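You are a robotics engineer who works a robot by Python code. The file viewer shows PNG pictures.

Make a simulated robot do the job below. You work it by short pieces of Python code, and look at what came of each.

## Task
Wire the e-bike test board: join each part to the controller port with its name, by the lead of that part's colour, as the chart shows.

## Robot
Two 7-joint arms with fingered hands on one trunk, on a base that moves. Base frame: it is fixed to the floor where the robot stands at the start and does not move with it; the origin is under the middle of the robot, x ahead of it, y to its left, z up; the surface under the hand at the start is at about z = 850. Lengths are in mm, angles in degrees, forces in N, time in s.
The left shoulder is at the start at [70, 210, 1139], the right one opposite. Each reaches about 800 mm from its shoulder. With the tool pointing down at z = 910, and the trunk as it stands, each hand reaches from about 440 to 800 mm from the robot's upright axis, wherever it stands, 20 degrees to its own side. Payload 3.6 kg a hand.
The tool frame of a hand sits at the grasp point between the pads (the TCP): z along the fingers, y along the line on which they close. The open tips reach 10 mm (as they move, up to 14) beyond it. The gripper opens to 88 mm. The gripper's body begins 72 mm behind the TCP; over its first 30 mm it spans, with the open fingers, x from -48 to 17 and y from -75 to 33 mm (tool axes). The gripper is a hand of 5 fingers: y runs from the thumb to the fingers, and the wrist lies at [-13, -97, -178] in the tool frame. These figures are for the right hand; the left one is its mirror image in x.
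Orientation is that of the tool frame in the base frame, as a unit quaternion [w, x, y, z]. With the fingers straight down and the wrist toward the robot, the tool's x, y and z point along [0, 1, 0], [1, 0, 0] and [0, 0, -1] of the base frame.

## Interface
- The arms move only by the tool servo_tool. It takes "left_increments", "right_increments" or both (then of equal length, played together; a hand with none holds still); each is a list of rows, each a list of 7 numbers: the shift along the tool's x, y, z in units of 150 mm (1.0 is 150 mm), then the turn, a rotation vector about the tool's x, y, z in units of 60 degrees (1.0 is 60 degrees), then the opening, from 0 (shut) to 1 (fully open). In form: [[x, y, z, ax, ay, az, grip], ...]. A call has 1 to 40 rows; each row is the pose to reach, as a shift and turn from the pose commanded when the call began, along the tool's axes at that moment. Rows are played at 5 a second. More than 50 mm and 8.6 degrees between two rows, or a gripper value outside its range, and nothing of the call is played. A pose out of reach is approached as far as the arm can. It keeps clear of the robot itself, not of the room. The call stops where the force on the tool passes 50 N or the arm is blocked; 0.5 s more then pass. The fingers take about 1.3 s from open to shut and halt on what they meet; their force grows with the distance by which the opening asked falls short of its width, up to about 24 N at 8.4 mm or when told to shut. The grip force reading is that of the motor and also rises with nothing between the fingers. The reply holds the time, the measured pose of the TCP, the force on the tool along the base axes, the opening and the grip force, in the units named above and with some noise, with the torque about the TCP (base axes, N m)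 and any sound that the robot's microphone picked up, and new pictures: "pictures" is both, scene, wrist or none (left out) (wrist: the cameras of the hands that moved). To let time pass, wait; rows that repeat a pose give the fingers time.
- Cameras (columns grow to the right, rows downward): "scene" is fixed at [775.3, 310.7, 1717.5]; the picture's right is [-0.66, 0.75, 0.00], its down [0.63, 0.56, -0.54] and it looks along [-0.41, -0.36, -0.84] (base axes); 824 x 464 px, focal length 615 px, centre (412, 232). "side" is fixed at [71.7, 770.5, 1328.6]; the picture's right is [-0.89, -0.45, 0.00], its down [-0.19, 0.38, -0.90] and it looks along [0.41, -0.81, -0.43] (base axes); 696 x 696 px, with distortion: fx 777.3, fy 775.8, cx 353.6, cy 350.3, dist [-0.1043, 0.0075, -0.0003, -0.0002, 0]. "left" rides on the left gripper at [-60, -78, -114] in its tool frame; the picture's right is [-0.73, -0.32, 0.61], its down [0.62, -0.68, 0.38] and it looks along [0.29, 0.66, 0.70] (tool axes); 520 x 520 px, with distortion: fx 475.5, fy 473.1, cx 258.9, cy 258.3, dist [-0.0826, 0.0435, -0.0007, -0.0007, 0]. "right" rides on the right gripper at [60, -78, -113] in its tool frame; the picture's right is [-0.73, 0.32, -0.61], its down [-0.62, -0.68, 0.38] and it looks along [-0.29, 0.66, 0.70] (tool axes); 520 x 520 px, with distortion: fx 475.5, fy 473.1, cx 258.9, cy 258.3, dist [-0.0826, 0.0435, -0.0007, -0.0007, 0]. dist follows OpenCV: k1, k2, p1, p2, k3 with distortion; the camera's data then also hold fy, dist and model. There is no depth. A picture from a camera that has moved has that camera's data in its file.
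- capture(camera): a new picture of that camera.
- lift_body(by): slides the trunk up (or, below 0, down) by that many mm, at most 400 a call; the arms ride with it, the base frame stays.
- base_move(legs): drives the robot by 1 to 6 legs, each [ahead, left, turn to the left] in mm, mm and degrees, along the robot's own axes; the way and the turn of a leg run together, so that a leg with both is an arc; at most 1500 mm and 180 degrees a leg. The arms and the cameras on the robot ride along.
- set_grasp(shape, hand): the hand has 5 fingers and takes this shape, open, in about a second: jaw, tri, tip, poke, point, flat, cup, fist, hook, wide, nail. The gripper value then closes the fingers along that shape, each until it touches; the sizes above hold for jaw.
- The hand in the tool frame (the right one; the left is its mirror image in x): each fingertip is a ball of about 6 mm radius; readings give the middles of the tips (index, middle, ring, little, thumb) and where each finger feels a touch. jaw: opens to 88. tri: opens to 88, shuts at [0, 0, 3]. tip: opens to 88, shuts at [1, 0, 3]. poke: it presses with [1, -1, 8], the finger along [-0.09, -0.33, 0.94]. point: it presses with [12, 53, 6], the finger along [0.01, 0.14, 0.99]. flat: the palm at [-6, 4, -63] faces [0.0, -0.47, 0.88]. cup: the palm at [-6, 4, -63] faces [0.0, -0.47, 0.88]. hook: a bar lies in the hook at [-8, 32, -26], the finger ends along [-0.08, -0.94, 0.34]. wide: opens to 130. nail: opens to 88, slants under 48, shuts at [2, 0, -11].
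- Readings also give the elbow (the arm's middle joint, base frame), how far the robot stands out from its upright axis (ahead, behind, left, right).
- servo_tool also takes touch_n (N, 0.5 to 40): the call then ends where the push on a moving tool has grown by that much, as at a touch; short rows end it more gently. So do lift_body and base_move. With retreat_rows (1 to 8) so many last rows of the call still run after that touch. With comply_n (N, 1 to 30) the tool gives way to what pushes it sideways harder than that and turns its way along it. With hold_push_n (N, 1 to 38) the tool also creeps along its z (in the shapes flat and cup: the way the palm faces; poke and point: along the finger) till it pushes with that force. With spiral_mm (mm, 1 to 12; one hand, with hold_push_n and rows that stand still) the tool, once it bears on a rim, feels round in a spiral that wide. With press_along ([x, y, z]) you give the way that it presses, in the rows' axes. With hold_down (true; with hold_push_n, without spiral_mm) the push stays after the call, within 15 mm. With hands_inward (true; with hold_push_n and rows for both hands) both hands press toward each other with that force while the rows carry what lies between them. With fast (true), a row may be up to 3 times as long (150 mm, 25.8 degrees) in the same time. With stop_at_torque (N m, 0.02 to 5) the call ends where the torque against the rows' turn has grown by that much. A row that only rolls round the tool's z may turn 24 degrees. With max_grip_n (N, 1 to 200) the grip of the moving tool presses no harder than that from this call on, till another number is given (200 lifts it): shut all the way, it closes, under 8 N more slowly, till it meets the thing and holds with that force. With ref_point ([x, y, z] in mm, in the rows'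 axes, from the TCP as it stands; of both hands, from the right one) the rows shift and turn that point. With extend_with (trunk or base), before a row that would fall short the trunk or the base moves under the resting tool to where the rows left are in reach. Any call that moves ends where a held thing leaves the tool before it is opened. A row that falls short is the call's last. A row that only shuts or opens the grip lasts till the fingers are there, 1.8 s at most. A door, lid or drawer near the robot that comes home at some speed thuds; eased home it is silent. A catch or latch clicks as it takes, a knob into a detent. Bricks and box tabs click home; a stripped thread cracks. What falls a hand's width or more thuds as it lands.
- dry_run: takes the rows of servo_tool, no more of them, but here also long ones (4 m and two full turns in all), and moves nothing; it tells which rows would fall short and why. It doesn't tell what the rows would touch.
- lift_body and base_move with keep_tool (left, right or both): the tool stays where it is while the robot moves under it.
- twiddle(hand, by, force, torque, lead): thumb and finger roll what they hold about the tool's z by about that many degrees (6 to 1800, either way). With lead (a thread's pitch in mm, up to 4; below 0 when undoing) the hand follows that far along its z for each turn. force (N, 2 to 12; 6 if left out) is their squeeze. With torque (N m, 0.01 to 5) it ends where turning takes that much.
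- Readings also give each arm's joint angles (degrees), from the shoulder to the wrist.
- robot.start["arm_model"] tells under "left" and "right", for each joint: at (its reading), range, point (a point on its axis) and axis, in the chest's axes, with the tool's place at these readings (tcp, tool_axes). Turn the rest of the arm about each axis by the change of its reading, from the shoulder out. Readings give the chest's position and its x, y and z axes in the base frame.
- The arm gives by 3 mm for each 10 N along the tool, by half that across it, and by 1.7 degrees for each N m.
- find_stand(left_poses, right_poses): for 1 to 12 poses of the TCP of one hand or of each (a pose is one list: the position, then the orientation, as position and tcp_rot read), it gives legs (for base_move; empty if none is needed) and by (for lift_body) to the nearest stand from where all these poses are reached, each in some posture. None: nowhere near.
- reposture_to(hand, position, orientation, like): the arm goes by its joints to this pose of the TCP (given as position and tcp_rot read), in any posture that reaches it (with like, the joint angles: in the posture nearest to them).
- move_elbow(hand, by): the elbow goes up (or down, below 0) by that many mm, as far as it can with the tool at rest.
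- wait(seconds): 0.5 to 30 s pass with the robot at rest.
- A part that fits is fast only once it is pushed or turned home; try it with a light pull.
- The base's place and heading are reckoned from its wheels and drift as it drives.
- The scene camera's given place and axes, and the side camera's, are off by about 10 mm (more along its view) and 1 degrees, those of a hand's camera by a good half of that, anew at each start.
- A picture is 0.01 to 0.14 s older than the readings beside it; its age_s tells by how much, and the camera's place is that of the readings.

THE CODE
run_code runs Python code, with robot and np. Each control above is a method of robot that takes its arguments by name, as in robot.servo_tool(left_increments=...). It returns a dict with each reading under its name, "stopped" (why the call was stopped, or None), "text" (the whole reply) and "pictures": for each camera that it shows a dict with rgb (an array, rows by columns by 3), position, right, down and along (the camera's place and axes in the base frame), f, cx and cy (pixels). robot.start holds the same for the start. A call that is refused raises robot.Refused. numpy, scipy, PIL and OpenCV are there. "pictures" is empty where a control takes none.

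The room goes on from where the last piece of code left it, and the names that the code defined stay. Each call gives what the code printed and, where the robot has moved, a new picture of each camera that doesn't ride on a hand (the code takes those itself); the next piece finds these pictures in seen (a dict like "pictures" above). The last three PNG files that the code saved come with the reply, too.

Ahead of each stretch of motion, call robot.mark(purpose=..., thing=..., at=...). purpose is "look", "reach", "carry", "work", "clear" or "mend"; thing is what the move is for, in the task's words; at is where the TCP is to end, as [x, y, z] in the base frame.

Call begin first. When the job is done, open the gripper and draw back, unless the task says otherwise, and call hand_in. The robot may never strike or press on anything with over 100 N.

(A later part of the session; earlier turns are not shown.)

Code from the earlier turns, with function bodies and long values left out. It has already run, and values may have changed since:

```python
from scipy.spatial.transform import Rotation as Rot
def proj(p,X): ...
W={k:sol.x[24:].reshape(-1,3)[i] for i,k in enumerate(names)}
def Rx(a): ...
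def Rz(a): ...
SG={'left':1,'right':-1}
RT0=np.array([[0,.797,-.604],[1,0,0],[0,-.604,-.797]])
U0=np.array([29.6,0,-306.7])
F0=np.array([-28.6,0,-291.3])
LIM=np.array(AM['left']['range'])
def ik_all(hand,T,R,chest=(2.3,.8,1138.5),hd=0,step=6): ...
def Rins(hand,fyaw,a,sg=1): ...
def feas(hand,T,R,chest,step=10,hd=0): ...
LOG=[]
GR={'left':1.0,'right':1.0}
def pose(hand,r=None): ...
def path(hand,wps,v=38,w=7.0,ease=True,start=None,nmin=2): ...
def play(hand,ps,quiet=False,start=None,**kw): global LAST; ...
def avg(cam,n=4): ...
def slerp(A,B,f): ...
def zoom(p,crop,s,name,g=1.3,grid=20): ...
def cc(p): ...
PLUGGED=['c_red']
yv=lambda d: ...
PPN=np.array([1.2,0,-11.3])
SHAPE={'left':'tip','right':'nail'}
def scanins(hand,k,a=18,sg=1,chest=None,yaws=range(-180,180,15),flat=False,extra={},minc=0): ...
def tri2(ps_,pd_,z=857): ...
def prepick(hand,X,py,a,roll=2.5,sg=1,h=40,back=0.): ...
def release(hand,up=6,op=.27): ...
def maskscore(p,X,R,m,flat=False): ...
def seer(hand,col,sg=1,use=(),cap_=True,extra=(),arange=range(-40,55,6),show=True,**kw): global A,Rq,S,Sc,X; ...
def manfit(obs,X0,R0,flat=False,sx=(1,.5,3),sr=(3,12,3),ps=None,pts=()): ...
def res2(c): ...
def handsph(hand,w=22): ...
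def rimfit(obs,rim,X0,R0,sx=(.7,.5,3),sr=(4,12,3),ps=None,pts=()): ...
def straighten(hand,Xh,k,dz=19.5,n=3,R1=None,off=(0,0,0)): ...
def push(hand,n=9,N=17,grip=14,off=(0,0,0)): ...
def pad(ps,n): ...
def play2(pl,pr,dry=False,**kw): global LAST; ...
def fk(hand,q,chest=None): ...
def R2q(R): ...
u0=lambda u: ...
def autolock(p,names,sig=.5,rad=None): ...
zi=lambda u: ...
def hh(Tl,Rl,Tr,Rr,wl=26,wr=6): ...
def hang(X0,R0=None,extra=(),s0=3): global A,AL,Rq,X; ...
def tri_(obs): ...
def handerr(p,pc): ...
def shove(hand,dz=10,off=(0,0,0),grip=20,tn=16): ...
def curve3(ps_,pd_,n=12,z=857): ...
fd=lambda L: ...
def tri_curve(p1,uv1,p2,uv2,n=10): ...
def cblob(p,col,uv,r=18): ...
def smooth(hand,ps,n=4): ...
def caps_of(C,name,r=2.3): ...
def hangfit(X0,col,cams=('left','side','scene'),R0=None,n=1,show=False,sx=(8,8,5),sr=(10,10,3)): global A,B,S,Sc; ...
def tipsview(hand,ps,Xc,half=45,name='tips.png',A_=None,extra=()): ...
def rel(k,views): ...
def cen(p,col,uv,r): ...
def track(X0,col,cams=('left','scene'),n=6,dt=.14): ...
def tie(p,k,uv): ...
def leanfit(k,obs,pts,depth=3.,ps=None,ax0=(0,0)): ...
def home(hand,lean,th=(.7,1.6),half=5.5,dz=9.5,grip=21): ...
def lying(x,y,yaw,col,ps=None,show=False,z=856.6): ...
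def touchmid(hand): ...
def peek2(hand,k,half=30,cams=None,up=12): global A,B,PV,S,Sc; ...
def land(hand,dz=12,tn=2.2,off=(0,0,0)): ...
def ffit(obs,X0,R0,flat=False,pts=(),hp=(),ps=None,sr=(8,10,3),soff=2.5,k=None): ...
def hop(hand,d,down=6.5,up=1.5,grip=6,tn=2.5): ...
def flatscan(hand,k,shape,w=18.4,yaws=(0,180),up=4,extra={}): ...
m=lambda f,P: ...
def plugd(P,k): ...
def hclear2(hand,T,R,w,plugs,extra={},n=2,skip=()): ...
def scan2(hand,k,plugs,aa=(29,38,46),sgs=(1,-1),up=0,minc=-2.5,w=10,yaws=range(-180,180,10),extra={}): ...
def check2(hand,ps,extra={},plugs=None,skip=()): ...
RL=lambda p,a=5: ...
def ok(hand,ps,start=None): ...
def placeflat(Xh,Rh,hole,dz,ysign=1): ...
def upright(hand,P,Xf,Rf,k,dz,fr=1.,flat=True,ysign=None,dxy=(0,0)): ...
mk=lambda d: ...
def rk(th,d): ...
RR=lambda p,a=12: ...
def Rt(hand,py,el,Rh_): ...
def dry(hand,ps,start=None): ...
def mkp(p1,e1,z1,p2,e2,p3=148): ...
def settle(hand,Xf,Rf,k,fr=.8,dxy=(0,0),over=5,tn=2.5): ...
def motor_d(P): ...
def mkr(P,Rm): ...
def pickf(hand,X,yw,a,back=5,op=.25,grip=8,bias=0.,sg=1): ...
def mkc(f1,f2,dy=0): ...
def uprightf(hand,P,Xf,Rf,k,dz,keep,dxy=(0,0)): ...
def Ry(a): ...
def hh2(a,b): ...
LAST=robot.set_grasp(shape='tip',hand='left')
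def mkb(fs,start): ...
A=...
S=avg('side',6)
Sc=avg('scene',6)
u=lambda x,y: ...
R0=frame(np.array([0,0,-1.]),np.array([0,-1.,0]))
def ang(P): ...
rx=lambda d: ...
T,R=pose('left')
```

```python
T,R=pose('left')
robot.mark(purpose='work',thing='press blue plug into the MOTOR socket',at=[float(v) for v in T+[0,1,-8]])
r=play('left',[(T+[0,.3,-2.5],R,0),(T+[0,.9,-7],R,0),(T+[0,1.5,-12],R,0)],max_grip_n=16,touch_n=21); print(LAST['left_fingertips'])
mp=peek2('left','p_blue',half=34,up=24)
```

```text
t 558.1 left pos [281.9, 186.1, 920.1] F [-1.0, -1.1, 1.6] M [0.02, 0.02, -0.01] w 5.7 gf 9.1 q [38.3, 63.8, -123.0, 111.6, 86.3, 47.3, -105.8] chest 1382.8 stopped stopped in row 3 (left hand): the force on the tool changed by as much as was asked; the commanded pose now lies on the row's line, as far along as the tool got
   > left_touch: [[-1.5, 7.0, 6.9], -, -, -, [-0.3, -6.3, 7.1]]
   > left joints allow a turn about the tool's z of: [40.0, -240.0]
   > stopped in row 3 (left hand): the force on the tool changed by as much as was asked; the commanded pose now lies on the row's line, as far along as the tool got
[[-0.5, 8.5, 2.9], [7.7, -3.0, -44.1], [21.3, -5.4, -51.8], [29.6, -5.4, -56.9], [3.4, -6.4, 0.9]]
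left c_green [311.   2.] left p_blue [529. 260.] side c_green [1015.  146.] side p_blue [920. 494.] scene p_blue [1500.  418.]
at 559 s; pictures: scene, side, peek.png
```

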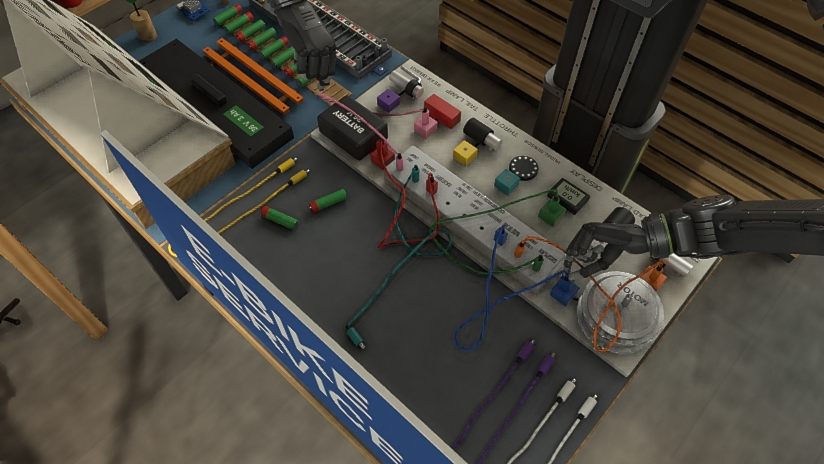

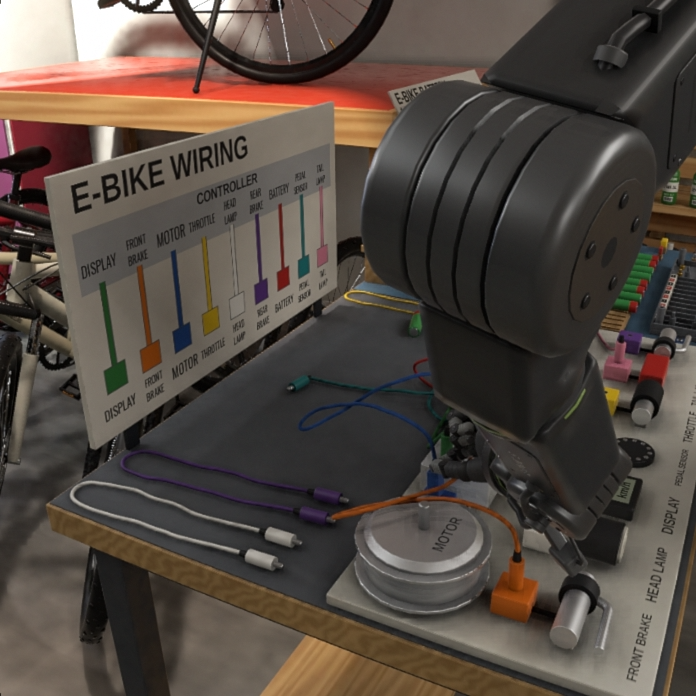

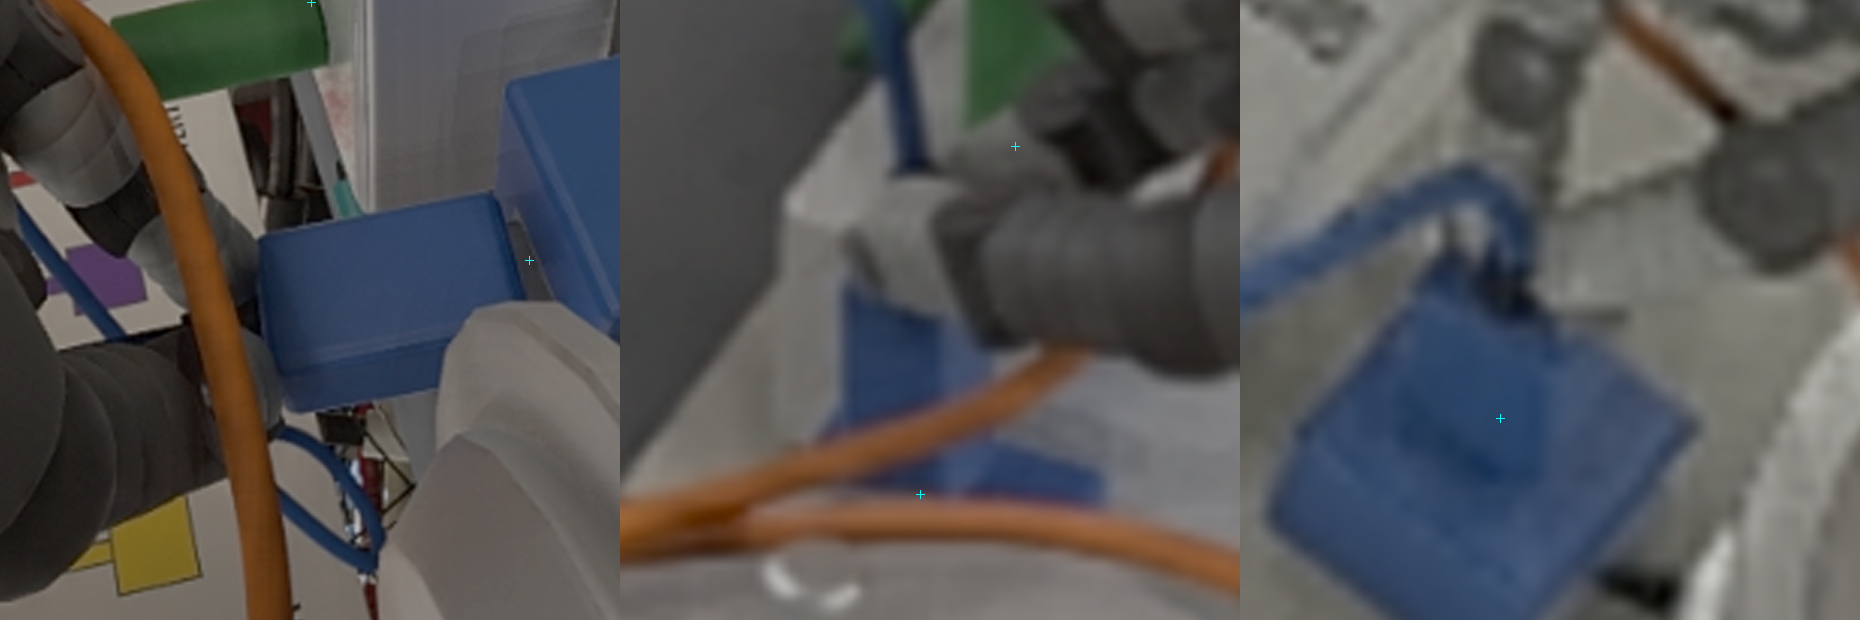

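```python
X0=W['p_blue']+[0,-1,17]
obs=[(A,'b',[mp[0](*p) for p in [(266,236),(330,222),(400,209),(485,193),(300,413),(370,401),(435,389),(262,300),(275,375)]]),
     (S,'b',[mp[1](*p) for p in [(842,295),(842,360),(843,400)]]),
     (Sc,'b',[mp[2](*p) for p in [(1440,262),(1415,310),(1403,370),(1440,425),(1500,470),(1545,440),(1552,370)]])]
pts=[(S,proj(cc(S),W['p_blue']),17.,.8),(Sc,proj(cc(Sc),W['p_blue']),17.,.8),(S,mp[1](915,168),-24.,.4),(Sc,mp[2](1503,285),-18.,.4)]
hp=[(A,mp[0](534,255),W['p_blue'],2.5)]
Xf,Rf,off=ffit(obs,X0,R0,True,pts,hp,[A,S,Sc],sr=(8,10,3),soff=4,k='p_blue'); print(Rf)
mA=zoom(A,(250,230,420,400),6,'a.png',g=1.8)
```

```text
ffit [ 1.7 -1.2 -2.3  5.3 -5.8 -1.8 -6.9  1.5  0.8] res [-0.1  0.1 -0.5 -0.3 -0.6 -0.2  0.2  0.2  0.1 -0.5 -0.1 -0.1 -1.6 -1.  -0.6 -0.7  0.3 -3.9 -6.8  0.2  1.8 -0.8  0.5  0.  -0.7  2.6 -2.5 -1.   3.4] axis [-0.1   0.09 -0.99]
   ball-hole [-0.7 -0.1 -8.1] centre [ 1.7 -2.2 14.7]
[[ 0.99  0.03 -0.1 ]
 [ 0.04 -1.    0.09]
 [-0.1  -0.09 -0.99]]
at 559 s; pictures: fit.png, a.png
```

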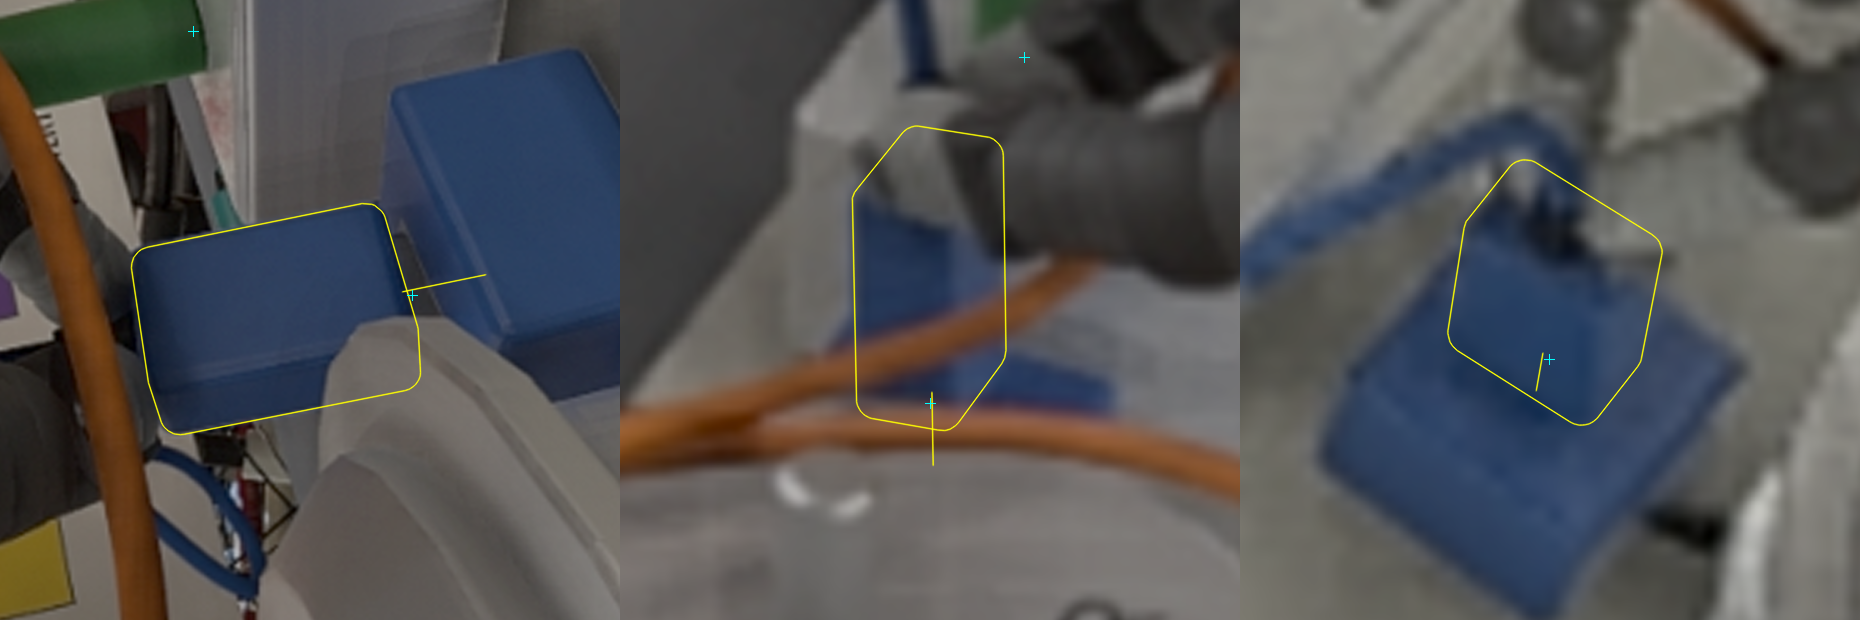

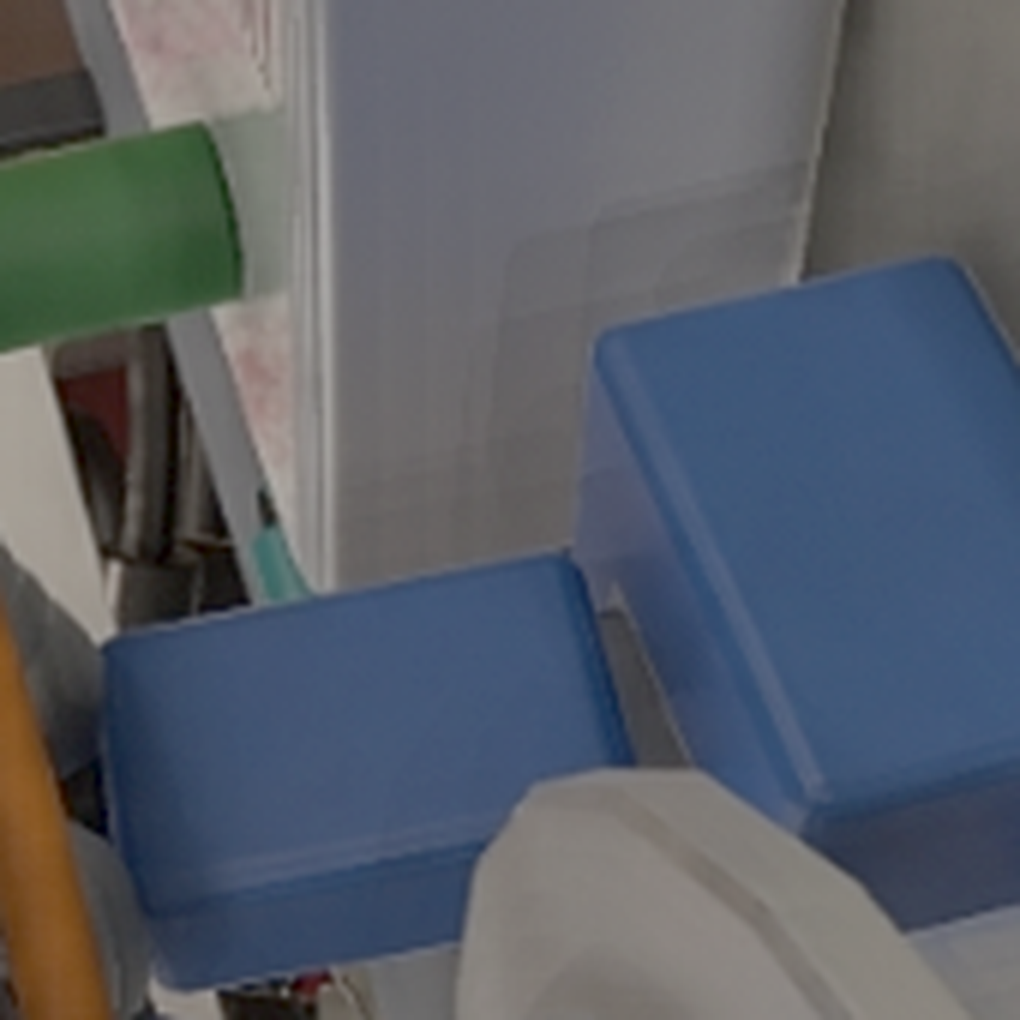

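```python
T,R=pose('left')
play('left',[(T+[-1.3,1.6,-.3],R,0),(T+[-2.4,3,-.6],R,0)],max_grip_n=16); print(LAST['left_fingertips'])
T,R=pose('left')
r=play('left',[(T+[-.4,.6,0],R,0),(T+[-.8,1.3,0],R,0),(T+[-1.2,2,0],R,0),(T+[-1.2,2.6,0],R,0),(T+[-1,2.6,0],R,0)],hold_push_n=19,press_along=list(R.T@[0,0,-1])); print(LAST['left_fingertips'])
mp=peek2('left','p_blue',half=34,up=24)
```

```text
t 559.5 left pos [281.7, 186.5, 919.8] F [0.5, -1.8, 7.8] M [-0.07, -0.06, -0.01] w 1.9 gf 5.2 q [38.1, 64.2, -123.0, 111.5, 85.8, 47.5, -105.5] chest 1384.0 stopped None
   > left_touch: [[-2.3, 6.1, 8.1], -, -, -, [1.7, -2.2, 7.4]]
   > left joints allow a turn about the tool's z of: [40.0, -240.0]
[[-1.1, 7.4, 4.2], [7.7, -3.0, -44.1], [21.3, -5.4, -51.8], [31.1, -6.2, -55.8], [1.7, -4.7, 0.9]]
t 560.9 left pos [279.3, 188.7, 918.1] F [-0.2, -2.0, 20.2] M [-0.19, -0.18, 0.03] w 1.7 gf 5.0 q [37.7, 64.0, -123.1, 110.6, 84.5, 48.3, -104.3] chest 1384.2 stopped None
   > left_touch: [[-1.9, 9.3, 9.5], -, -, -, [0.7, -3.1, 7.8]]
   > left joints allow a turn about the tool's z of: [40.0, -240.0]
   > heard: snap
[[-0.5, 7.6, 3.8], [7.7, -3.0, -44.1], [21.3, -5.4, -51.8], [31.1, -6.2, -55.8], [2.1, -2.1, 0.9]]
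left c_green [316.   1.] left p_blue [528. 260.] side c_green [1015.  146.] side p_blue [920. 494.] scene p_blue [1500.  418.]
at 561 s; pictures: scene, side, peek.png
```

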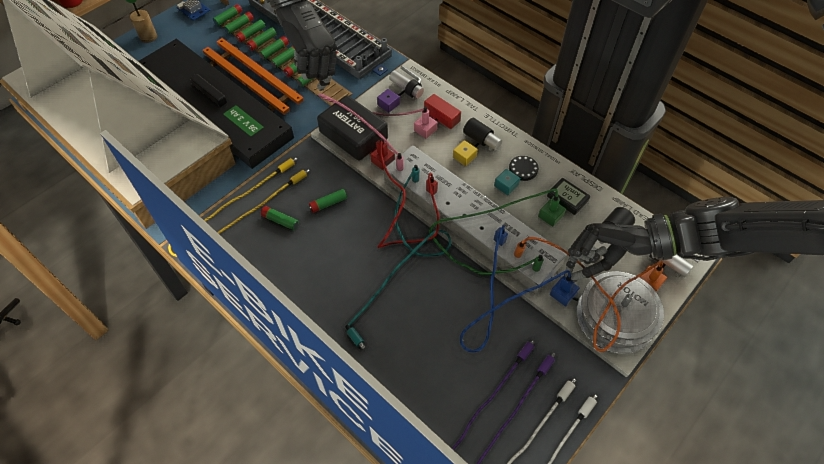

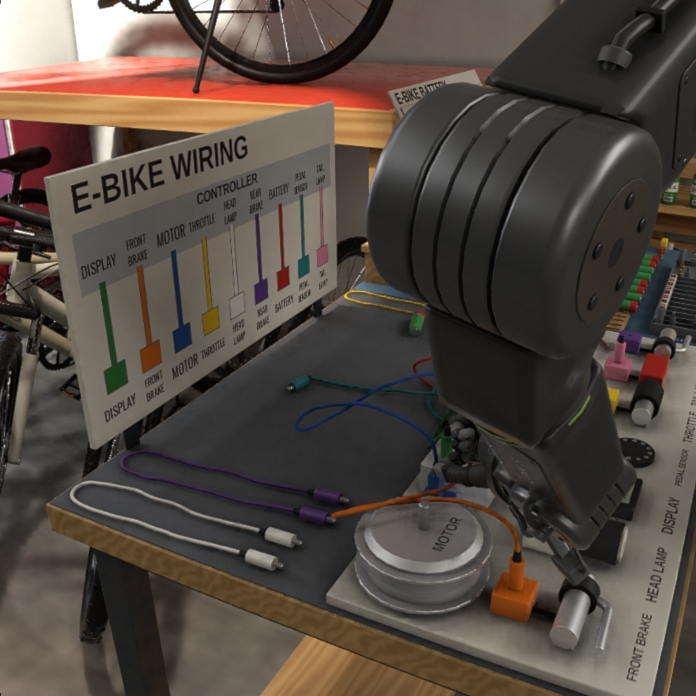

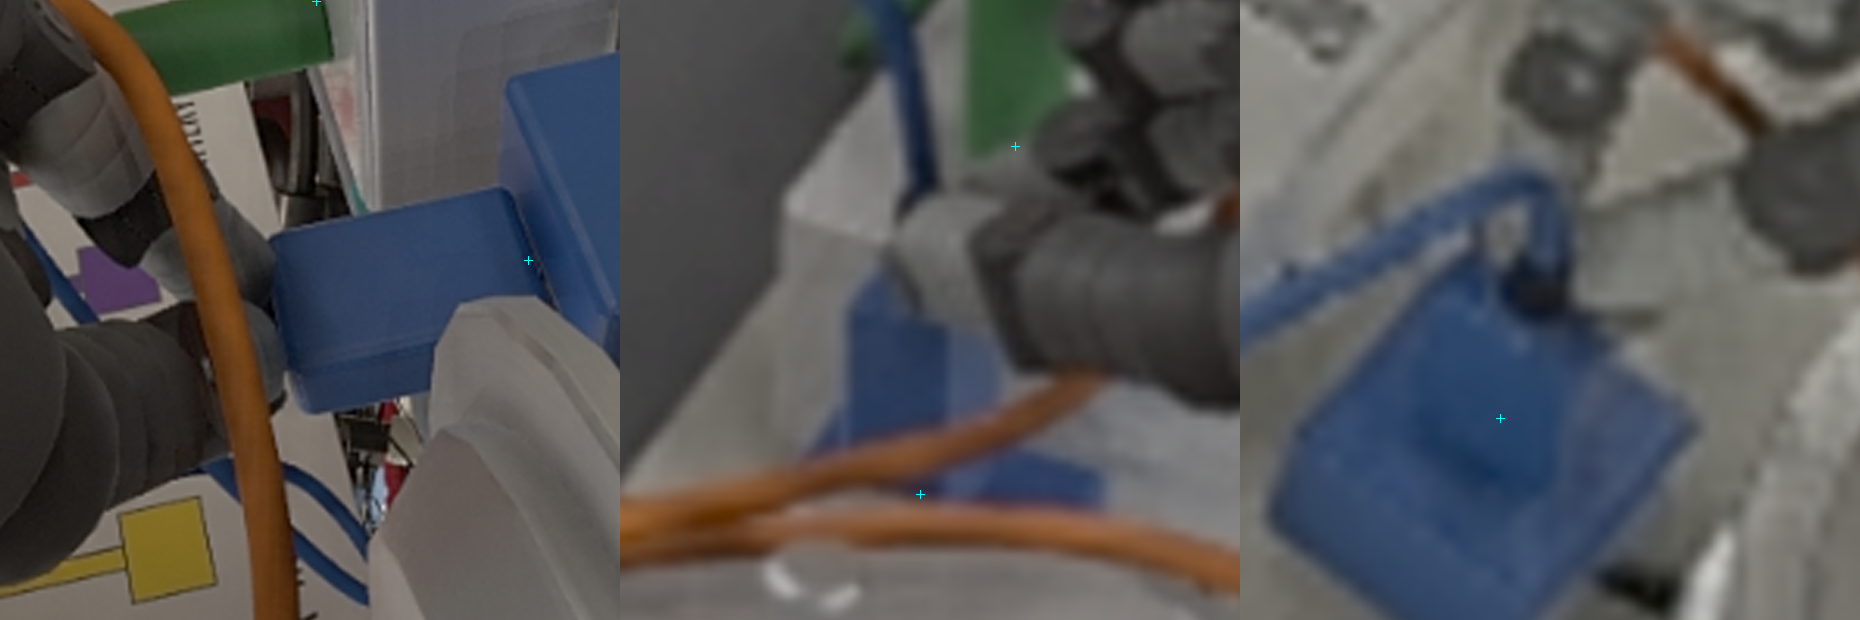

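```python
PLUGGED.append('p_blue')
T,R=pose('left')
robot.mark(purpose='clear',thing='blue plug in the MOTOR socket',at=[float(v) for v in T+[-8,0,85]])
play('left',[(T+[0,-1,6],R,0),(T+[-1,-1.5,10],R,.15),(T+[-4,-1.5,17],R,.25),(T+[-9,-1.5,35],R,.25),(T+[-10,0,62],R,.25),(T+[-8,0,88],R,.25)],max_grip_n=10)
mp=peek2('left','p_blue',half=45,up=24)
```

```text
t 562.6 left pos [274.3, 192.1, 1001.5] F [0.2, -0.6, 0.0] M [0.02, 0.01, -0.01] w 22.4 gf 0.1 q [41.4, 78.7, -120.8, 129.9, 88.4, 39.0, -113.0] chest 1382.8 stopped None
   > left joints allow a turn about the tool's z of: [20.0, -240.0]
left c_green [181.  72.] left p_blue [482. 268.] side c_green [994. 186.] side p_blue [922. 449.] scene p_blue [1512.  392.]
at 563 s; pictures: scene, side, peek.png
```

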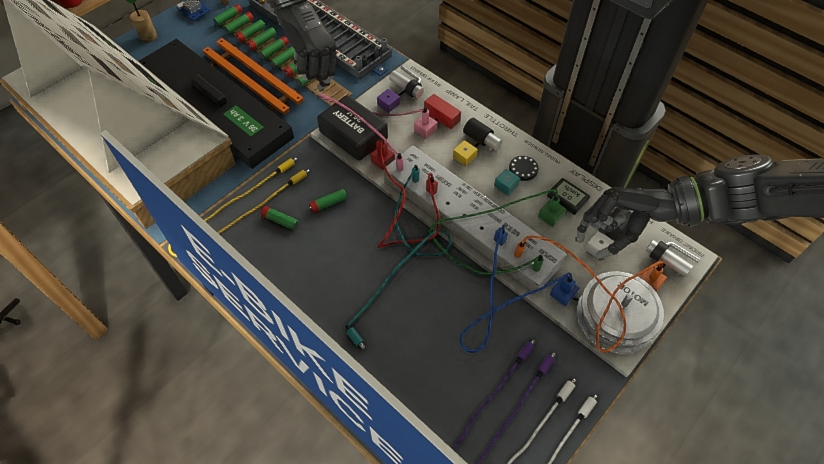

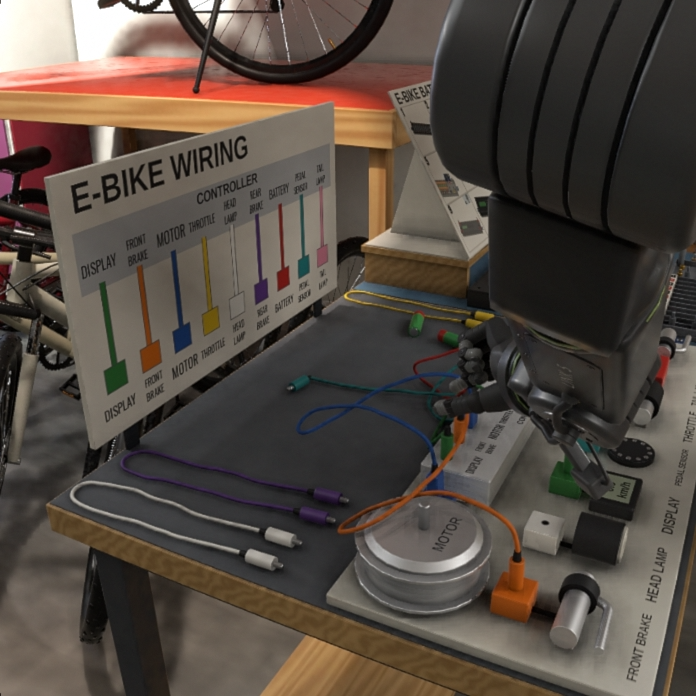

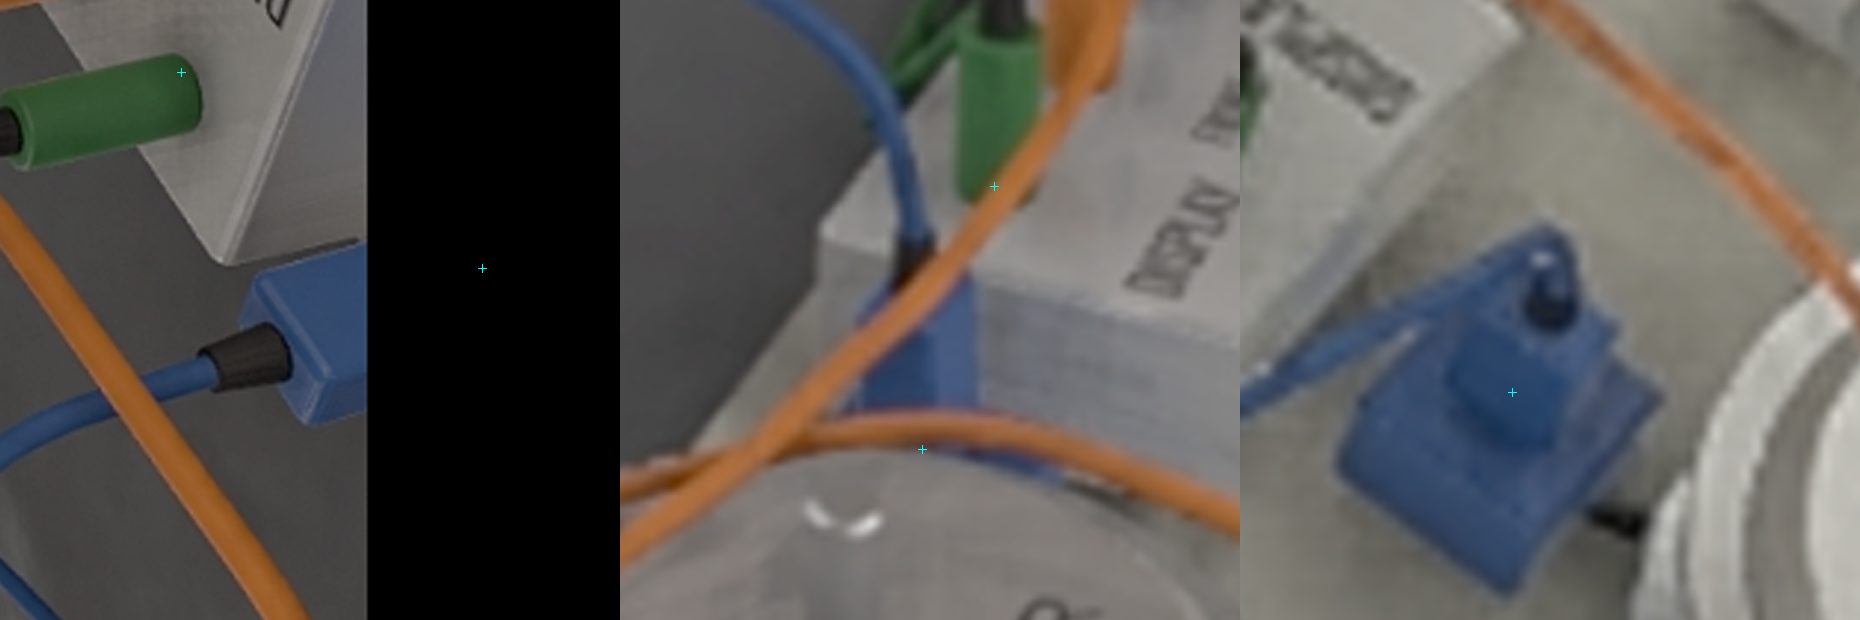

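```python
old=dict(SHAPE); SHAPE['left']=SHAPE['right']='nail'; ch=LAST['chest position']
yy=list(range(-90,-9,5))+list(range(10,91,10))
for hand in('left','right'):
    scan2(hand,'c_white',PLUGGED+['c_purple','c_yellow','p_purple'],aa=(22,29,38),sgs=(1,),minc=-1.5,yaws=yy)
    scan2(hand,'c_yellow',PLUGGED+['c_purple','c_white','p_purple','p_white'],aa=(22,29,38),sgs=(1,),minc=-1.5,yaws=yy)
    scan2(hand,'c_yellow',PLUGGED+['c_purple','p_purple'],aa=(22,29),sgs=(1,),minc=2,yaws=yy)
SHAPE.update(old)
Sc=avg('scene',8); S=avg('side',8)
for nm,X,col in(('pu1',(398,201),'purple'),('pu2',(394,237),'purple'),('w1',(407,281),'white'),('w2',(406,317),'white')):
    print(nm,lying(*X,180,col))
mC=zoom(Sc,(380,150,600,370),6,'c.png')
```

```text
left c_white sg 1 a 29 -65:m40 c-2 c_blue/23
left c_white sg 1 a 38 -90:m29 c2 c_yellow/60 | -85:m30 c4 c_yellow/60 | -80:m35 c6 c_yellow/60 | -75:m40 c6 ctl/0 | -70:m43 c6 ctl/0 | -65:m40 c6 c_blue/23
left c_yellow sg 1 a 29 -65:m40 c-1 c_orange/23
left c_yellow sg 1 a 38 -90:m28 c2 c_blue/60 | -85:m32 c4 c_blue/60 | -80:m32 c6 c_blue/60 | -75:m35 c6 ctl/0 | -70:m40 c6 ctl/0 | -65:m39 c6 ctl/0 | -60:m37 c3 c_orange/23 | -55:m35 c-1 p_blue/77
left c_yellow sg 1 a 22 30:m18 c5 c_blue/14 | 40:m9 c6 ctl/0
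left c_yellow sg 1 a 29 30:m23 c5 c_blue/14 | 40:m13 c6 ctl/0 | 50:m2 c6 ctl/0 | 60:m0 c4 c_purple/11
right c_white sg 1 a 38 70:m42 c6 ctl/0 | 80:m35 c6 c_purple/60 | 90:m27 c2 c_purple/60
right c_yellow sg 1 a 38 70:m41 c6 ctl/0 | 80:m39 c6 c_white/60 | 90:m28 c2 c_white/60
right c_yellow sg 1 a 29 30:m31 c6 c_blue/27
autofit [ 0.04 -0.91  0.31 -4.14  0.18 -0.04] n [22, 23] medres 0.49 X [397.69 201.91 856.56] axis [-1.   -0.07 -0.  ] tip [373.75 200.18 856.48]
pu1 (array([397.69, 201.91, 856.56]), np.float64(-175.85900320419822))
autofit [ 0.11 -0.03 -0.03 -3.91 -0.32  0.11] n [22, 23] medres 0.59 X [394.03 237.03 856.49] axis [-1.   -0.07  0.01] tip [370.08 235.4  856.62]
pu2 (array([394.03, 237.03, 856.49]), np.float64(-176.09242908498894))
autofit [ 0.31 -0.2   0.51 -2.45  0.33 -0.06] n [21, 21] medres 0.12 X [406.49 281.2  856.29] axis [-1.   -0.04 -0.01] tip [382.52 280.17 856.15]
w1 (array([406.49, 281.2 , 856.29]), np.float64(-177.55408856901582))
autofit [ 0.3  -0.23  0.81 -1.7  -0.37  0.05] n [23, 21] medres 0.12 X [405.19 317.23 856.3 ] axis [-1.   -0.03  0.01] tip [381.2  316.52 856.46]
w2 (array([405.19, 317.23, 856.3 ]), np.float64(-178.30449635998798))
at 563 s; pictures: c.png
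```

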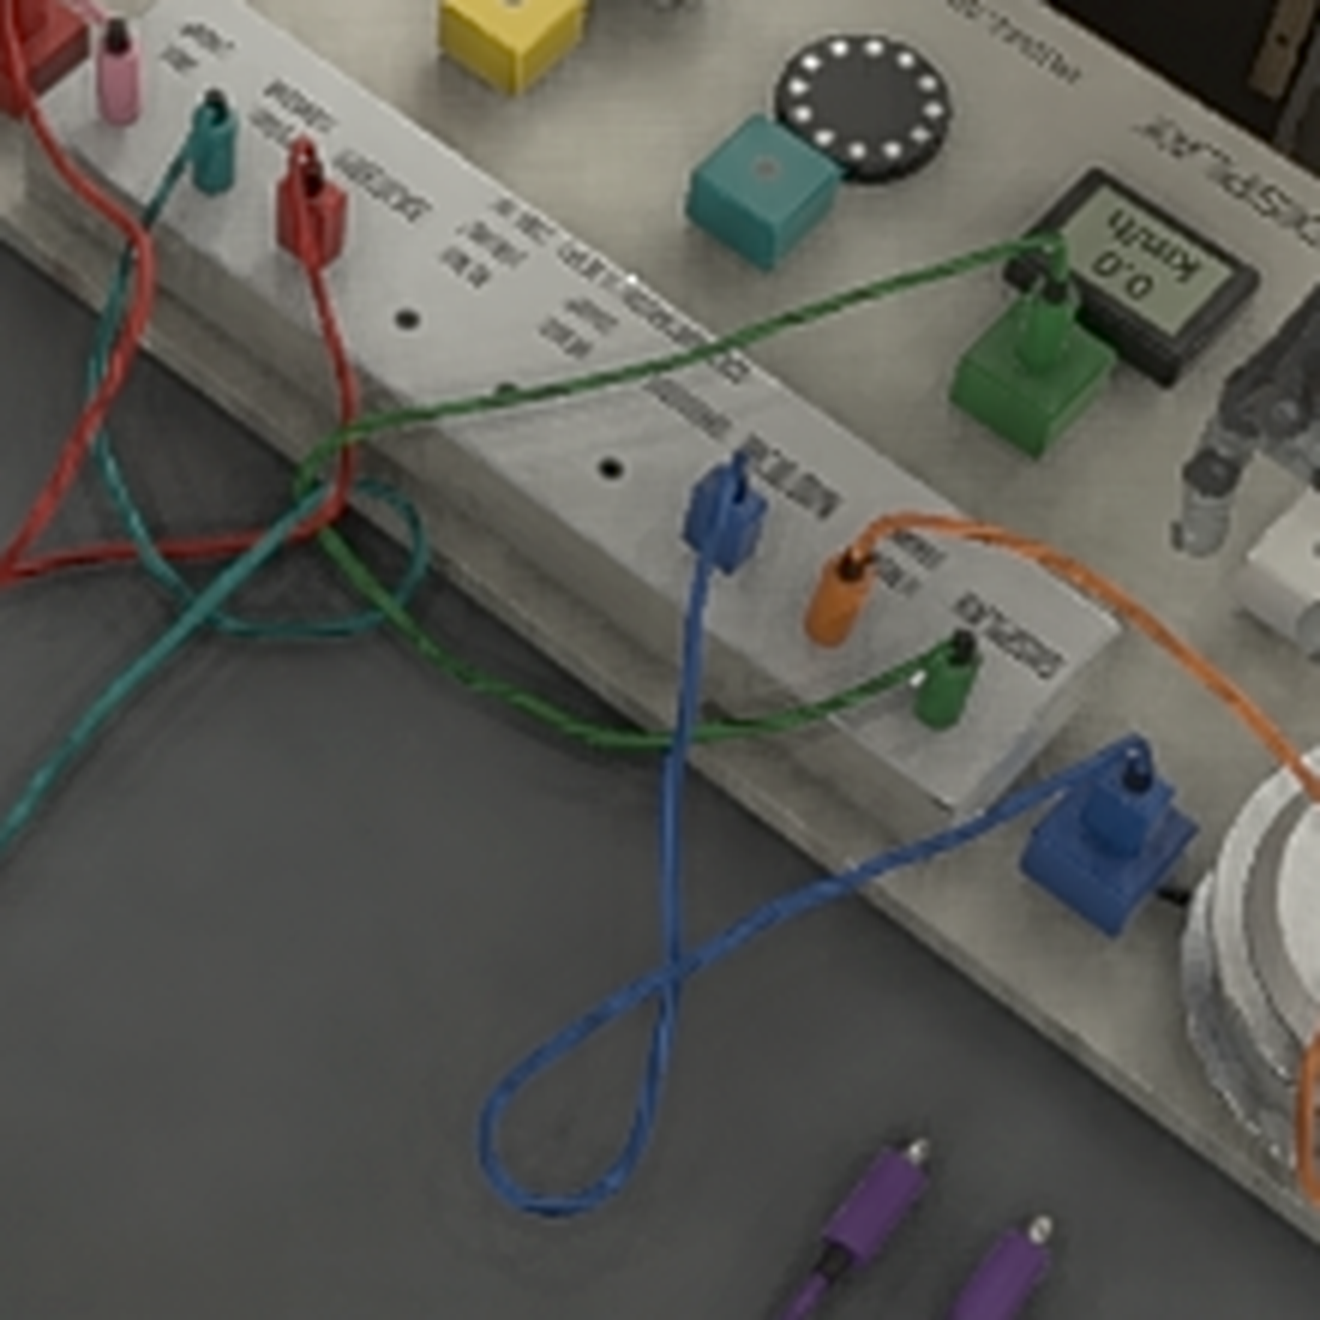

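```python
PL={'pu1':(np.array([397.7,201.9,856.5]),184.1),'pu2':(np.array([394.0,237.0,856.5]),183.9),'w1':(np.array([406.5,281.2,856.5]),182.4),'w2':(np.array([405.2,317.2,856.5]),181.7)}
def pcap(names): return {n:(PL[n][0]-yv(PL[n][1])*9,PL[n][0]+yv(PL[n][1])*9,6.5) for n in names}
old=dict(SHAPE); SHAPE['left']='nail'
for n in PL:
    for roll in(2.5,-6,10):
      for w in(22,18):
        Tg,Rg_=prepick('left',PL[n][0],PL[n][1],28,roll=roll,h=-1,back=3)
        print(n,roll,w,round(feas('left',Tg,Rg_,ch,15)[0]),hclear2('left',Tg,Rg_,w,PLUGGED,pcap([m_ for m_ in PL if m_!=n]),3,('mat',)))
SHAPE.update(old); print(PPN)
print([ (l['time'],l['left_gripper_width'],l['left_fingertips']) for l in LOG if l.get('left_shape')=='nail' and 19<l['left_gripper_width']<25][:2])
```

```text
pu1 2.5 22 21 [(-3.1, 'pu2', 15), (31.3, 'w1', 15), (62.9, 'board', 12)]
pu1 2.5 18 21 [(-3.0, 'pu2', 15), (32.3, 'w1', 15), (63.0, 'board', 12)]
pu1 -6 22 15 [(-8.3, 'pu2', 15), (28.2, 'w1', 17), (60.5, 'w2', 21)]
pu1 -6 18 15 [(-8.2, 'pu2', 15), (29.1, 'w1', 17), (60.9, 'w2', 22)]
pu1 10 22 25 [(0.9, 'pu2', 14), (33.8, 'w1', 15), (63.1, 'board', 12)]
pu1 10 18 25 [(1.3, 'pu2', 14), (34.6, 'w1', 15), (63.1, 'board', 12)]
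pu2 2.5 22 19 [(-5.2, 'pu1', 3), (-0.1, 'w1', 15), (32.2, 'w2', 15)]
pu2 2.5 18 19 [(-2.7, 'pu1', 3), (0.5, 'w1', 15), (33.2, 'w2', 15)]
pu2 -6 22 10 [(-4.2, 'w1', 15), (-1.6, 'pu1', 3), (29.0, 'w2', 17)]
pu2 -6 18 10 [(-3.3, 'w1', 15), (0.1, 'pu1', 3), (30.0, 'w2', 17)]
pu2 10 22 21 [(-6.9, 'pu1', 3), (4.3, 'w1', 15), (34.6, 'w2', 15)]
pu2 10 18 21 [(-4.2, 'pu1', 5), (4.7, 'w1', 15), (35.5, 'w2', 15)]
w1 2.5 22 8 [(-3.0, 'w2', 15), (3.9, 'pu2', 3), (35.5, 'pu1', 6)]
w1 2.5 18 8 [(-2.9, 'w2', 15), (6.5, 'pu2', 3), (38.3, 'pu1', 7)]
w1 -6 22 -99 [(-8.3, 'w2', 15), (6.0, 'pu2', 3), (38.0, 'pu1', 3)]
w1 -6 18 -99 [(-8.1, 'w2', 15), (8.3, 'pu2', 3), (40.9, 'pu1', 3)]
w1 10 22 16 [(1.3, 'w2', 14), (2.9, 'pu2', 5), (32.5, 'pu1', 7)]
w1 10 18 16 [(1.6, 'w2', 15), (5.4, 'pu2', 5), (35.4, 'pu1', 7)]
w2 2.5 22 -99 [(-4.6, 'w1', 3), (36.6, 'pu2', 6), (69.4, 'pu1', 7)]
w2 2.5 18 -99 [(-2.0, 'w1', 3), (39.4, 'pu2', 7), (70.7, 'board', 0)]
w2 -6 22 -99 [(-1.2, 'w1', 3), (39.1, 'pu2', 3), (70.8, 'board', 0)]
w2 -6 18 -99 [(0.6, 'w1', 3), (41.9, 'pu2', 3), (70.7, 'board', 0)]
w2 10 22 9 [(-6.2, 'w1', 5), (33.7, 'pu2', 7), (66.9, 'pu1', 7)]
w2 10 18 9 [(-3.7, 'w1', 5), (36.5, 'pu2', 7), (69.8, 'pu1', 7)]
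[  1.2   0.  -11.3]
[(159.3, 24.4, [[-1.9, 17.0, -9.7], [7.9, -3.8, -40.5], [20.8, -5.5, -47.1], [31.6, -5.8, -52.1], [-0.8, -19.3, -12.2]]), (160.8, 21.9, [[-1.9, 17.0, -9.7], [8.1, -2.7, -40.5], [20.8, -5.5, -47.1], [30.6, -6.3, -52.5], [-0.6, -18.5, -10.8]])]
at 563 s; pictures: none, as the robot has not moved
```

```python
SHAPE['left']='nail'
X,yw=PL['pu1']; Tp,Rp=prepick('left',X,yw,28,roll=6,h=40,back=3)
TL,RLc=pose('left'); g0=GR['left']; GR['left']=1.
def mkp(f1,f2): return smooth('left',path('left',[((330,215,1030),slerp(RLc,Rp,f1),.6),((395,210,990),slerp(RLc,Rp,f2),.3),(Tp+[0,0,30],Rp,.25),(Tp,Rp,.25)],v=28,w=6.5),3)
for f in[(.4,.85),(.2,.7)]:
    ps=mkp(*f); print(f,len(ps),dry('left',ps)[:220])
ps=mkp(.4,.85); GR['left']=g0; check2('left',ps)
```

```text
(0.4, 0.85) 18 left hand would fall short: row 6, 7, 8, 9, 10, 11, 12, 13, 14, 15, 16, 17, 18 (row 6: joint 3, 5 at its end (1 is at the shoulder); short by 7.0 mm and 3.0 degrees; another posture of the arm reaches the last pose; with
(0.2, 0.7) 18 left hand would fall short: row 7, 8, 9, 10, 11, 12, 13, 14, 15, 16, 17, 18 (row 7: joint 3, 5 at its end (1 is at the shoulder); short by 12.0 mm and 8.0 degrees; another posture of the arm reaches the last pose; with e
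left 18 margin [13, 12, 10, 9, 9, 10, 13, 17, 23, 29, 36, 33, 28, 24, 27, 25, 25, 24]
  clear [((39.6, 'mat', 51), 17), ((42.9, 'mat', 51), 16), ((53.4, 'mat', 51), 15), ((64.3, 'shaft', 14), 0)]
at 563 s; pictures: scene, side
```

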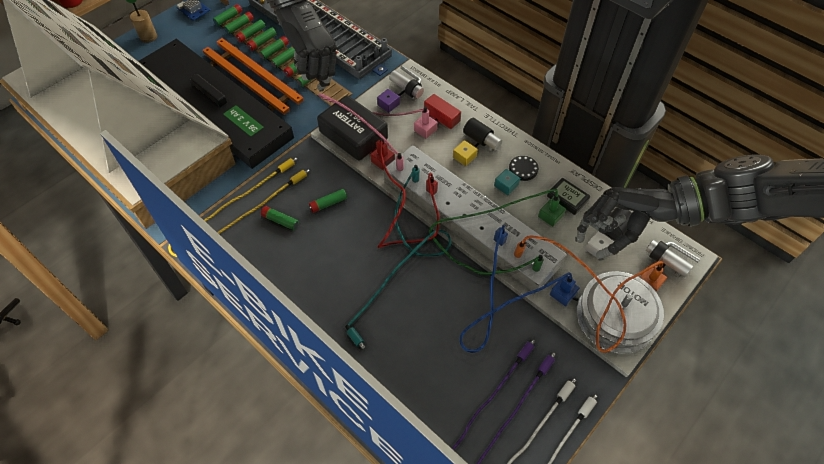

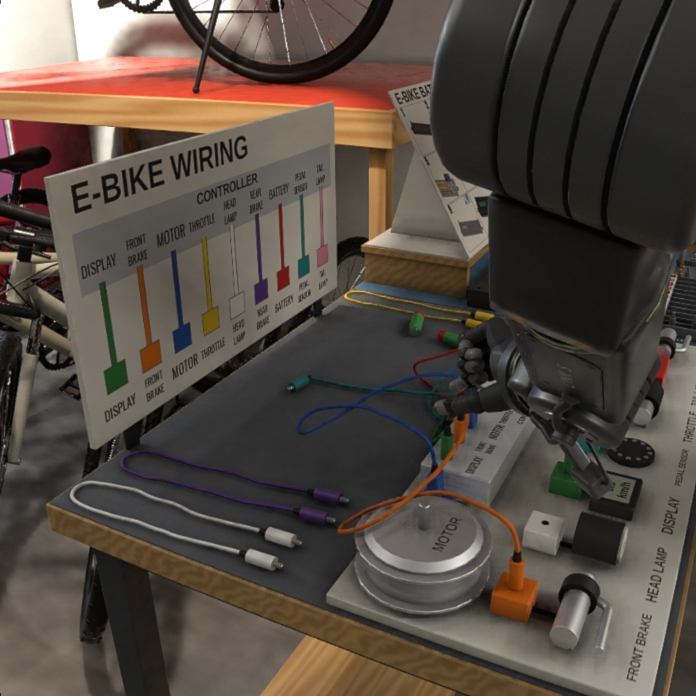

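```python
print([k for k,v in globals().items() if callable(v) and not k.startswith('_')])
print(LIM.T)
for o in ik_all('left',Tp,Rp,ch,0,10)[:6]: print(round(o[0]),o[1].round(),o[2].round())
Tc_,Rc_=W['c_purple']+[0,0,35],Rins('left',-30,28)
for o in ik_all('left',Tc_,Rc_,ch,0,10)[:8]: print(round(o[0]),o[1].round(),o[2].round())
```

```text
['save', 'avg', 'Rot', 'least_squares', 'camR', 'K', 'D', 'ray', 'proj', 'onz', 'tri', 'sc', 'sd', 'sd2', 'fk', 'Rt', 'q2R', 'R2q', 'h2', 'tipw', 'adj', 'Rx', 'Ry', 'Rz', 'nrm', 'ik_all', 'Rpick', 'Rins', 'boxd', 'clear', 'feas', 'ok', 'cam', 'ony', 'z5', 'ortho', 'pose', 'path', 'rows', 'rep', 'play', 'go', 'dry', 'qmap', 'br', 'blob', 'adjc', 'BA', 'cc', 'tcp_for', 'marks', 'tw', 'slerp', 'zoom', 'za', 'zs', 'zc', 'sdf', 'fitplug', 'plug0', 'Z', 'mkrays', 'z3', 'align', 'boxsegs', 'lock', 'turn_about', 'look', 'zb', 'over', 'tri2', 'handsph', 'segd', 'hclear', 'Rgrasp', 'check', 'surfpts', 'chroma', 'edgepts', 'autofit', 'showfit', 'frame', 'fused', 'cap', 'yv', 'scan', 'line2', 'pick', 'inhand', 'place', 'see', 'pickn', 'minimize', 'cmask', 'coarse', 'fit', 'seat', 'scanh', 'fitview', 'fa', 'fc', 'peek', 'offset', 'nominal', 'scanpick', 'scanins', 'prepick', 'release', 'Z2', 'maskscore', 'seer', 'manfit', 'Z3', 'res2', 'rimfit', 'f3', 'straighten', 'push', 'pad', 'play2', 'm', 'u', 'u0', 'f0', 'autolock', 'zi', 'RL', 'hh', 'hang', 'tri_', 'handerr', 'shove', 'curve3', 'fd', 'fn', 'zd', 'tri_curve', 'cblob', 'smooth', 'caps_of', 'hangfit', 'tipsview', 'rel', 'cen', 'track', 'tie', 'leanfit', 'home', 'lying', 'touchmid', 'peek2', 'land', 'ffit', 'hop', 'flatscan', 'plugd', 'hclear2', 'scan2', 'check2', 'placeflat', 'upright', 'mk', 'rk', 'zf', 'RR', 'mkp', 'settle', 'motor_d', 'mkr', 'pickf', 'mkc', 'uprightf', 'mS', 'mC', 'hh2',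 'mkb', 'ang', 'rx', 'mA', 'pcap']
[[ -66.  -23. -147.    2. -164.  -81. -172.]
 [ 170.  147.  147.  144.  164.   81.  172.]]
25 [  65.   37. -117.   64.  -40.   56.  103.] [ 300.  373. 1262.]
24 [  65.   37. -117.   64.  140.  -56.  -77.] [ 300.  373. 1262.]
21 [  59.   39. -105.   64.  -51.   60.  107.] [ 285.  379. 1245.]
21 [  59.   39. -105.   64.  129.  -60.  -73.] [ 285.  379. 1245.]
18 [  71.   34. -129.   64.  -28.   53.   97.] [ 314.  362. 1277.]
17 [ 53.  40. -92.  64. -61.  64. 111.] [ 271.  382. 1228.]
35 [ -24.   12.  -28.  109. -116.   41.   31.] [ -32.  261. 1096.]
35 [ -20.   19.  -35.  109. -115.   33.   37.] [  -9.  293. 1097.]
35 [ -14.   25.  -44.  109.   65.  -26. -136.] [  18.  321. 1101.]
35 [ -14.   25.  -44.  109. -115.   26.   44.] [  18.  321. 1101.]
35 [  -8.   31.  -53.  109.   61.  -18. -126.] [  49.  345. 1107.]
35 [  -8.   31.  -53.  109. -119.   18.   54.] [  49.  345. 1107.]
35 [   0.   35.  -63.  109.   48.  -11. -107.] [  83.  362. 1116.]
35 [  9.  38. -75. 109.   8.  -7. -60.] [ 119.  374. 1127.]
at 563 s; pictures: none, as the robot has not moved
```

```python
def fkq(hand,q,chest):
    g=SG[hand]; q=np.radians(q); M=Ry(-q[0])@Rx(g*q[1])@Rz(g*q[2]); S_=np.array([67.7,g*210.3,.3])
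    Wr=S_+M@(U0+Ry(-q[3])@F0); R=M@Ry(-q[3])@Rz(g*q[4])@Ry(-q[5])@Rz(g*q[6])@RT0
    return chest+Wr-R@np.array([g*12.6,-96.9,-177.8]),R
q0=np.array(LAST['left_joint angles']); print(fkq('left',q0,np.array(ch)),pose('left'))
```

```text
(array([ 271.67,  190.71, 1000.63]), array([[ 0.57, -0.01,  0.82],
       [ 0.1 , -0.99, -0.08],
       [ 0.81,  0.13, -0.57]])) (array([ 274.3,  192.1, 1001.5]), array([[ 0.57, -0.01,  0.82],
       [ 0.1 , -0.99, -0.08],
       [ 0.81,  0.13, -0.57]]))
at 563 s; pictures: none, as the robot has not moved
```

```python
def jway(hand,q0,qs,g,n,end=None):
    """poses along a joint-wise way through qs, shifted so that it starts at the present pose"""
    T0,R0=pose(hand); c=np.array(LAST['chest position']); Q=[np.array(q0,float)]+[np.array(q,float) for q in qs]
    d=np.r_[0,np.cumsum([abs(Q[i+1]-Q[i]).max() for i in range(len(qs))])]; o=T0-fk(hand,Q[0],c)[0]; out=[]
    for s in np.linspace(0,1,n+1)[1:]:
        q=np.array([np.interp(s*d[-1],d,[x[j] for x in Q]) for j in range(7)]); T,R,_,_=fk(hand,q,c); out.append((T+o*(1-s),R,g))
    return out
Th=Tp+[0,0,70]
sol=[o for o in ik_all('left',Th,Rp,ch,0,5) if o[1][5]<0][:3]; print([(round(o[0]),o[1].round()) for o in sol])
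wp=jway('left',q0,[sol[0][1]],.25,8); print(np.array([w[0] for w in wp]).round())
GR['left']=1.
ps=smooth('left',path('left',[(w[0],w[1],.25+.6*max(0,1-(i+1)/4)) for i,w in enumerate(wp)]+[(Tp,Rp,.25)],v=28,w=6.5),2); GR['left']=g0
print(len(ps),dry('left',ps)[:250]); check2('left',ps)
```

```text
[(25, array([  77.,   44., -122.,   79.,  139.,  -55.,  -69.])), (24, array([  74.,   45., -116.,   79.,  134.,  -57.,  -67.])), (21, array([  70.,   46., -109.,   79.,  129.,  -60.,  -64.]))]
[[281. 192. 954.]
 [289. 196. 916.]
 [301. 202. 891.]
 [316. 209. 879.]
 [333. 213. 880.]
 [353. 214. 895.]
 [374. 210. 922.]
 [396. 203. 961.]]
19 every row is in reach
left 19 margin [14, 17, 20, 24, 27, 31, 34, 38, 41, 45, 42, 36, 30, 25, 25, 26, 25, 25, 24]
  clear [((-7.2, 'motor', 15), 6), ((-7.2, 'motor', 15), 7), ((-7.2, 'motor', 15), 8), ((-4.6, 'in_p_blue', 0), 5)]
at 563 s; pictures: scene, side
```

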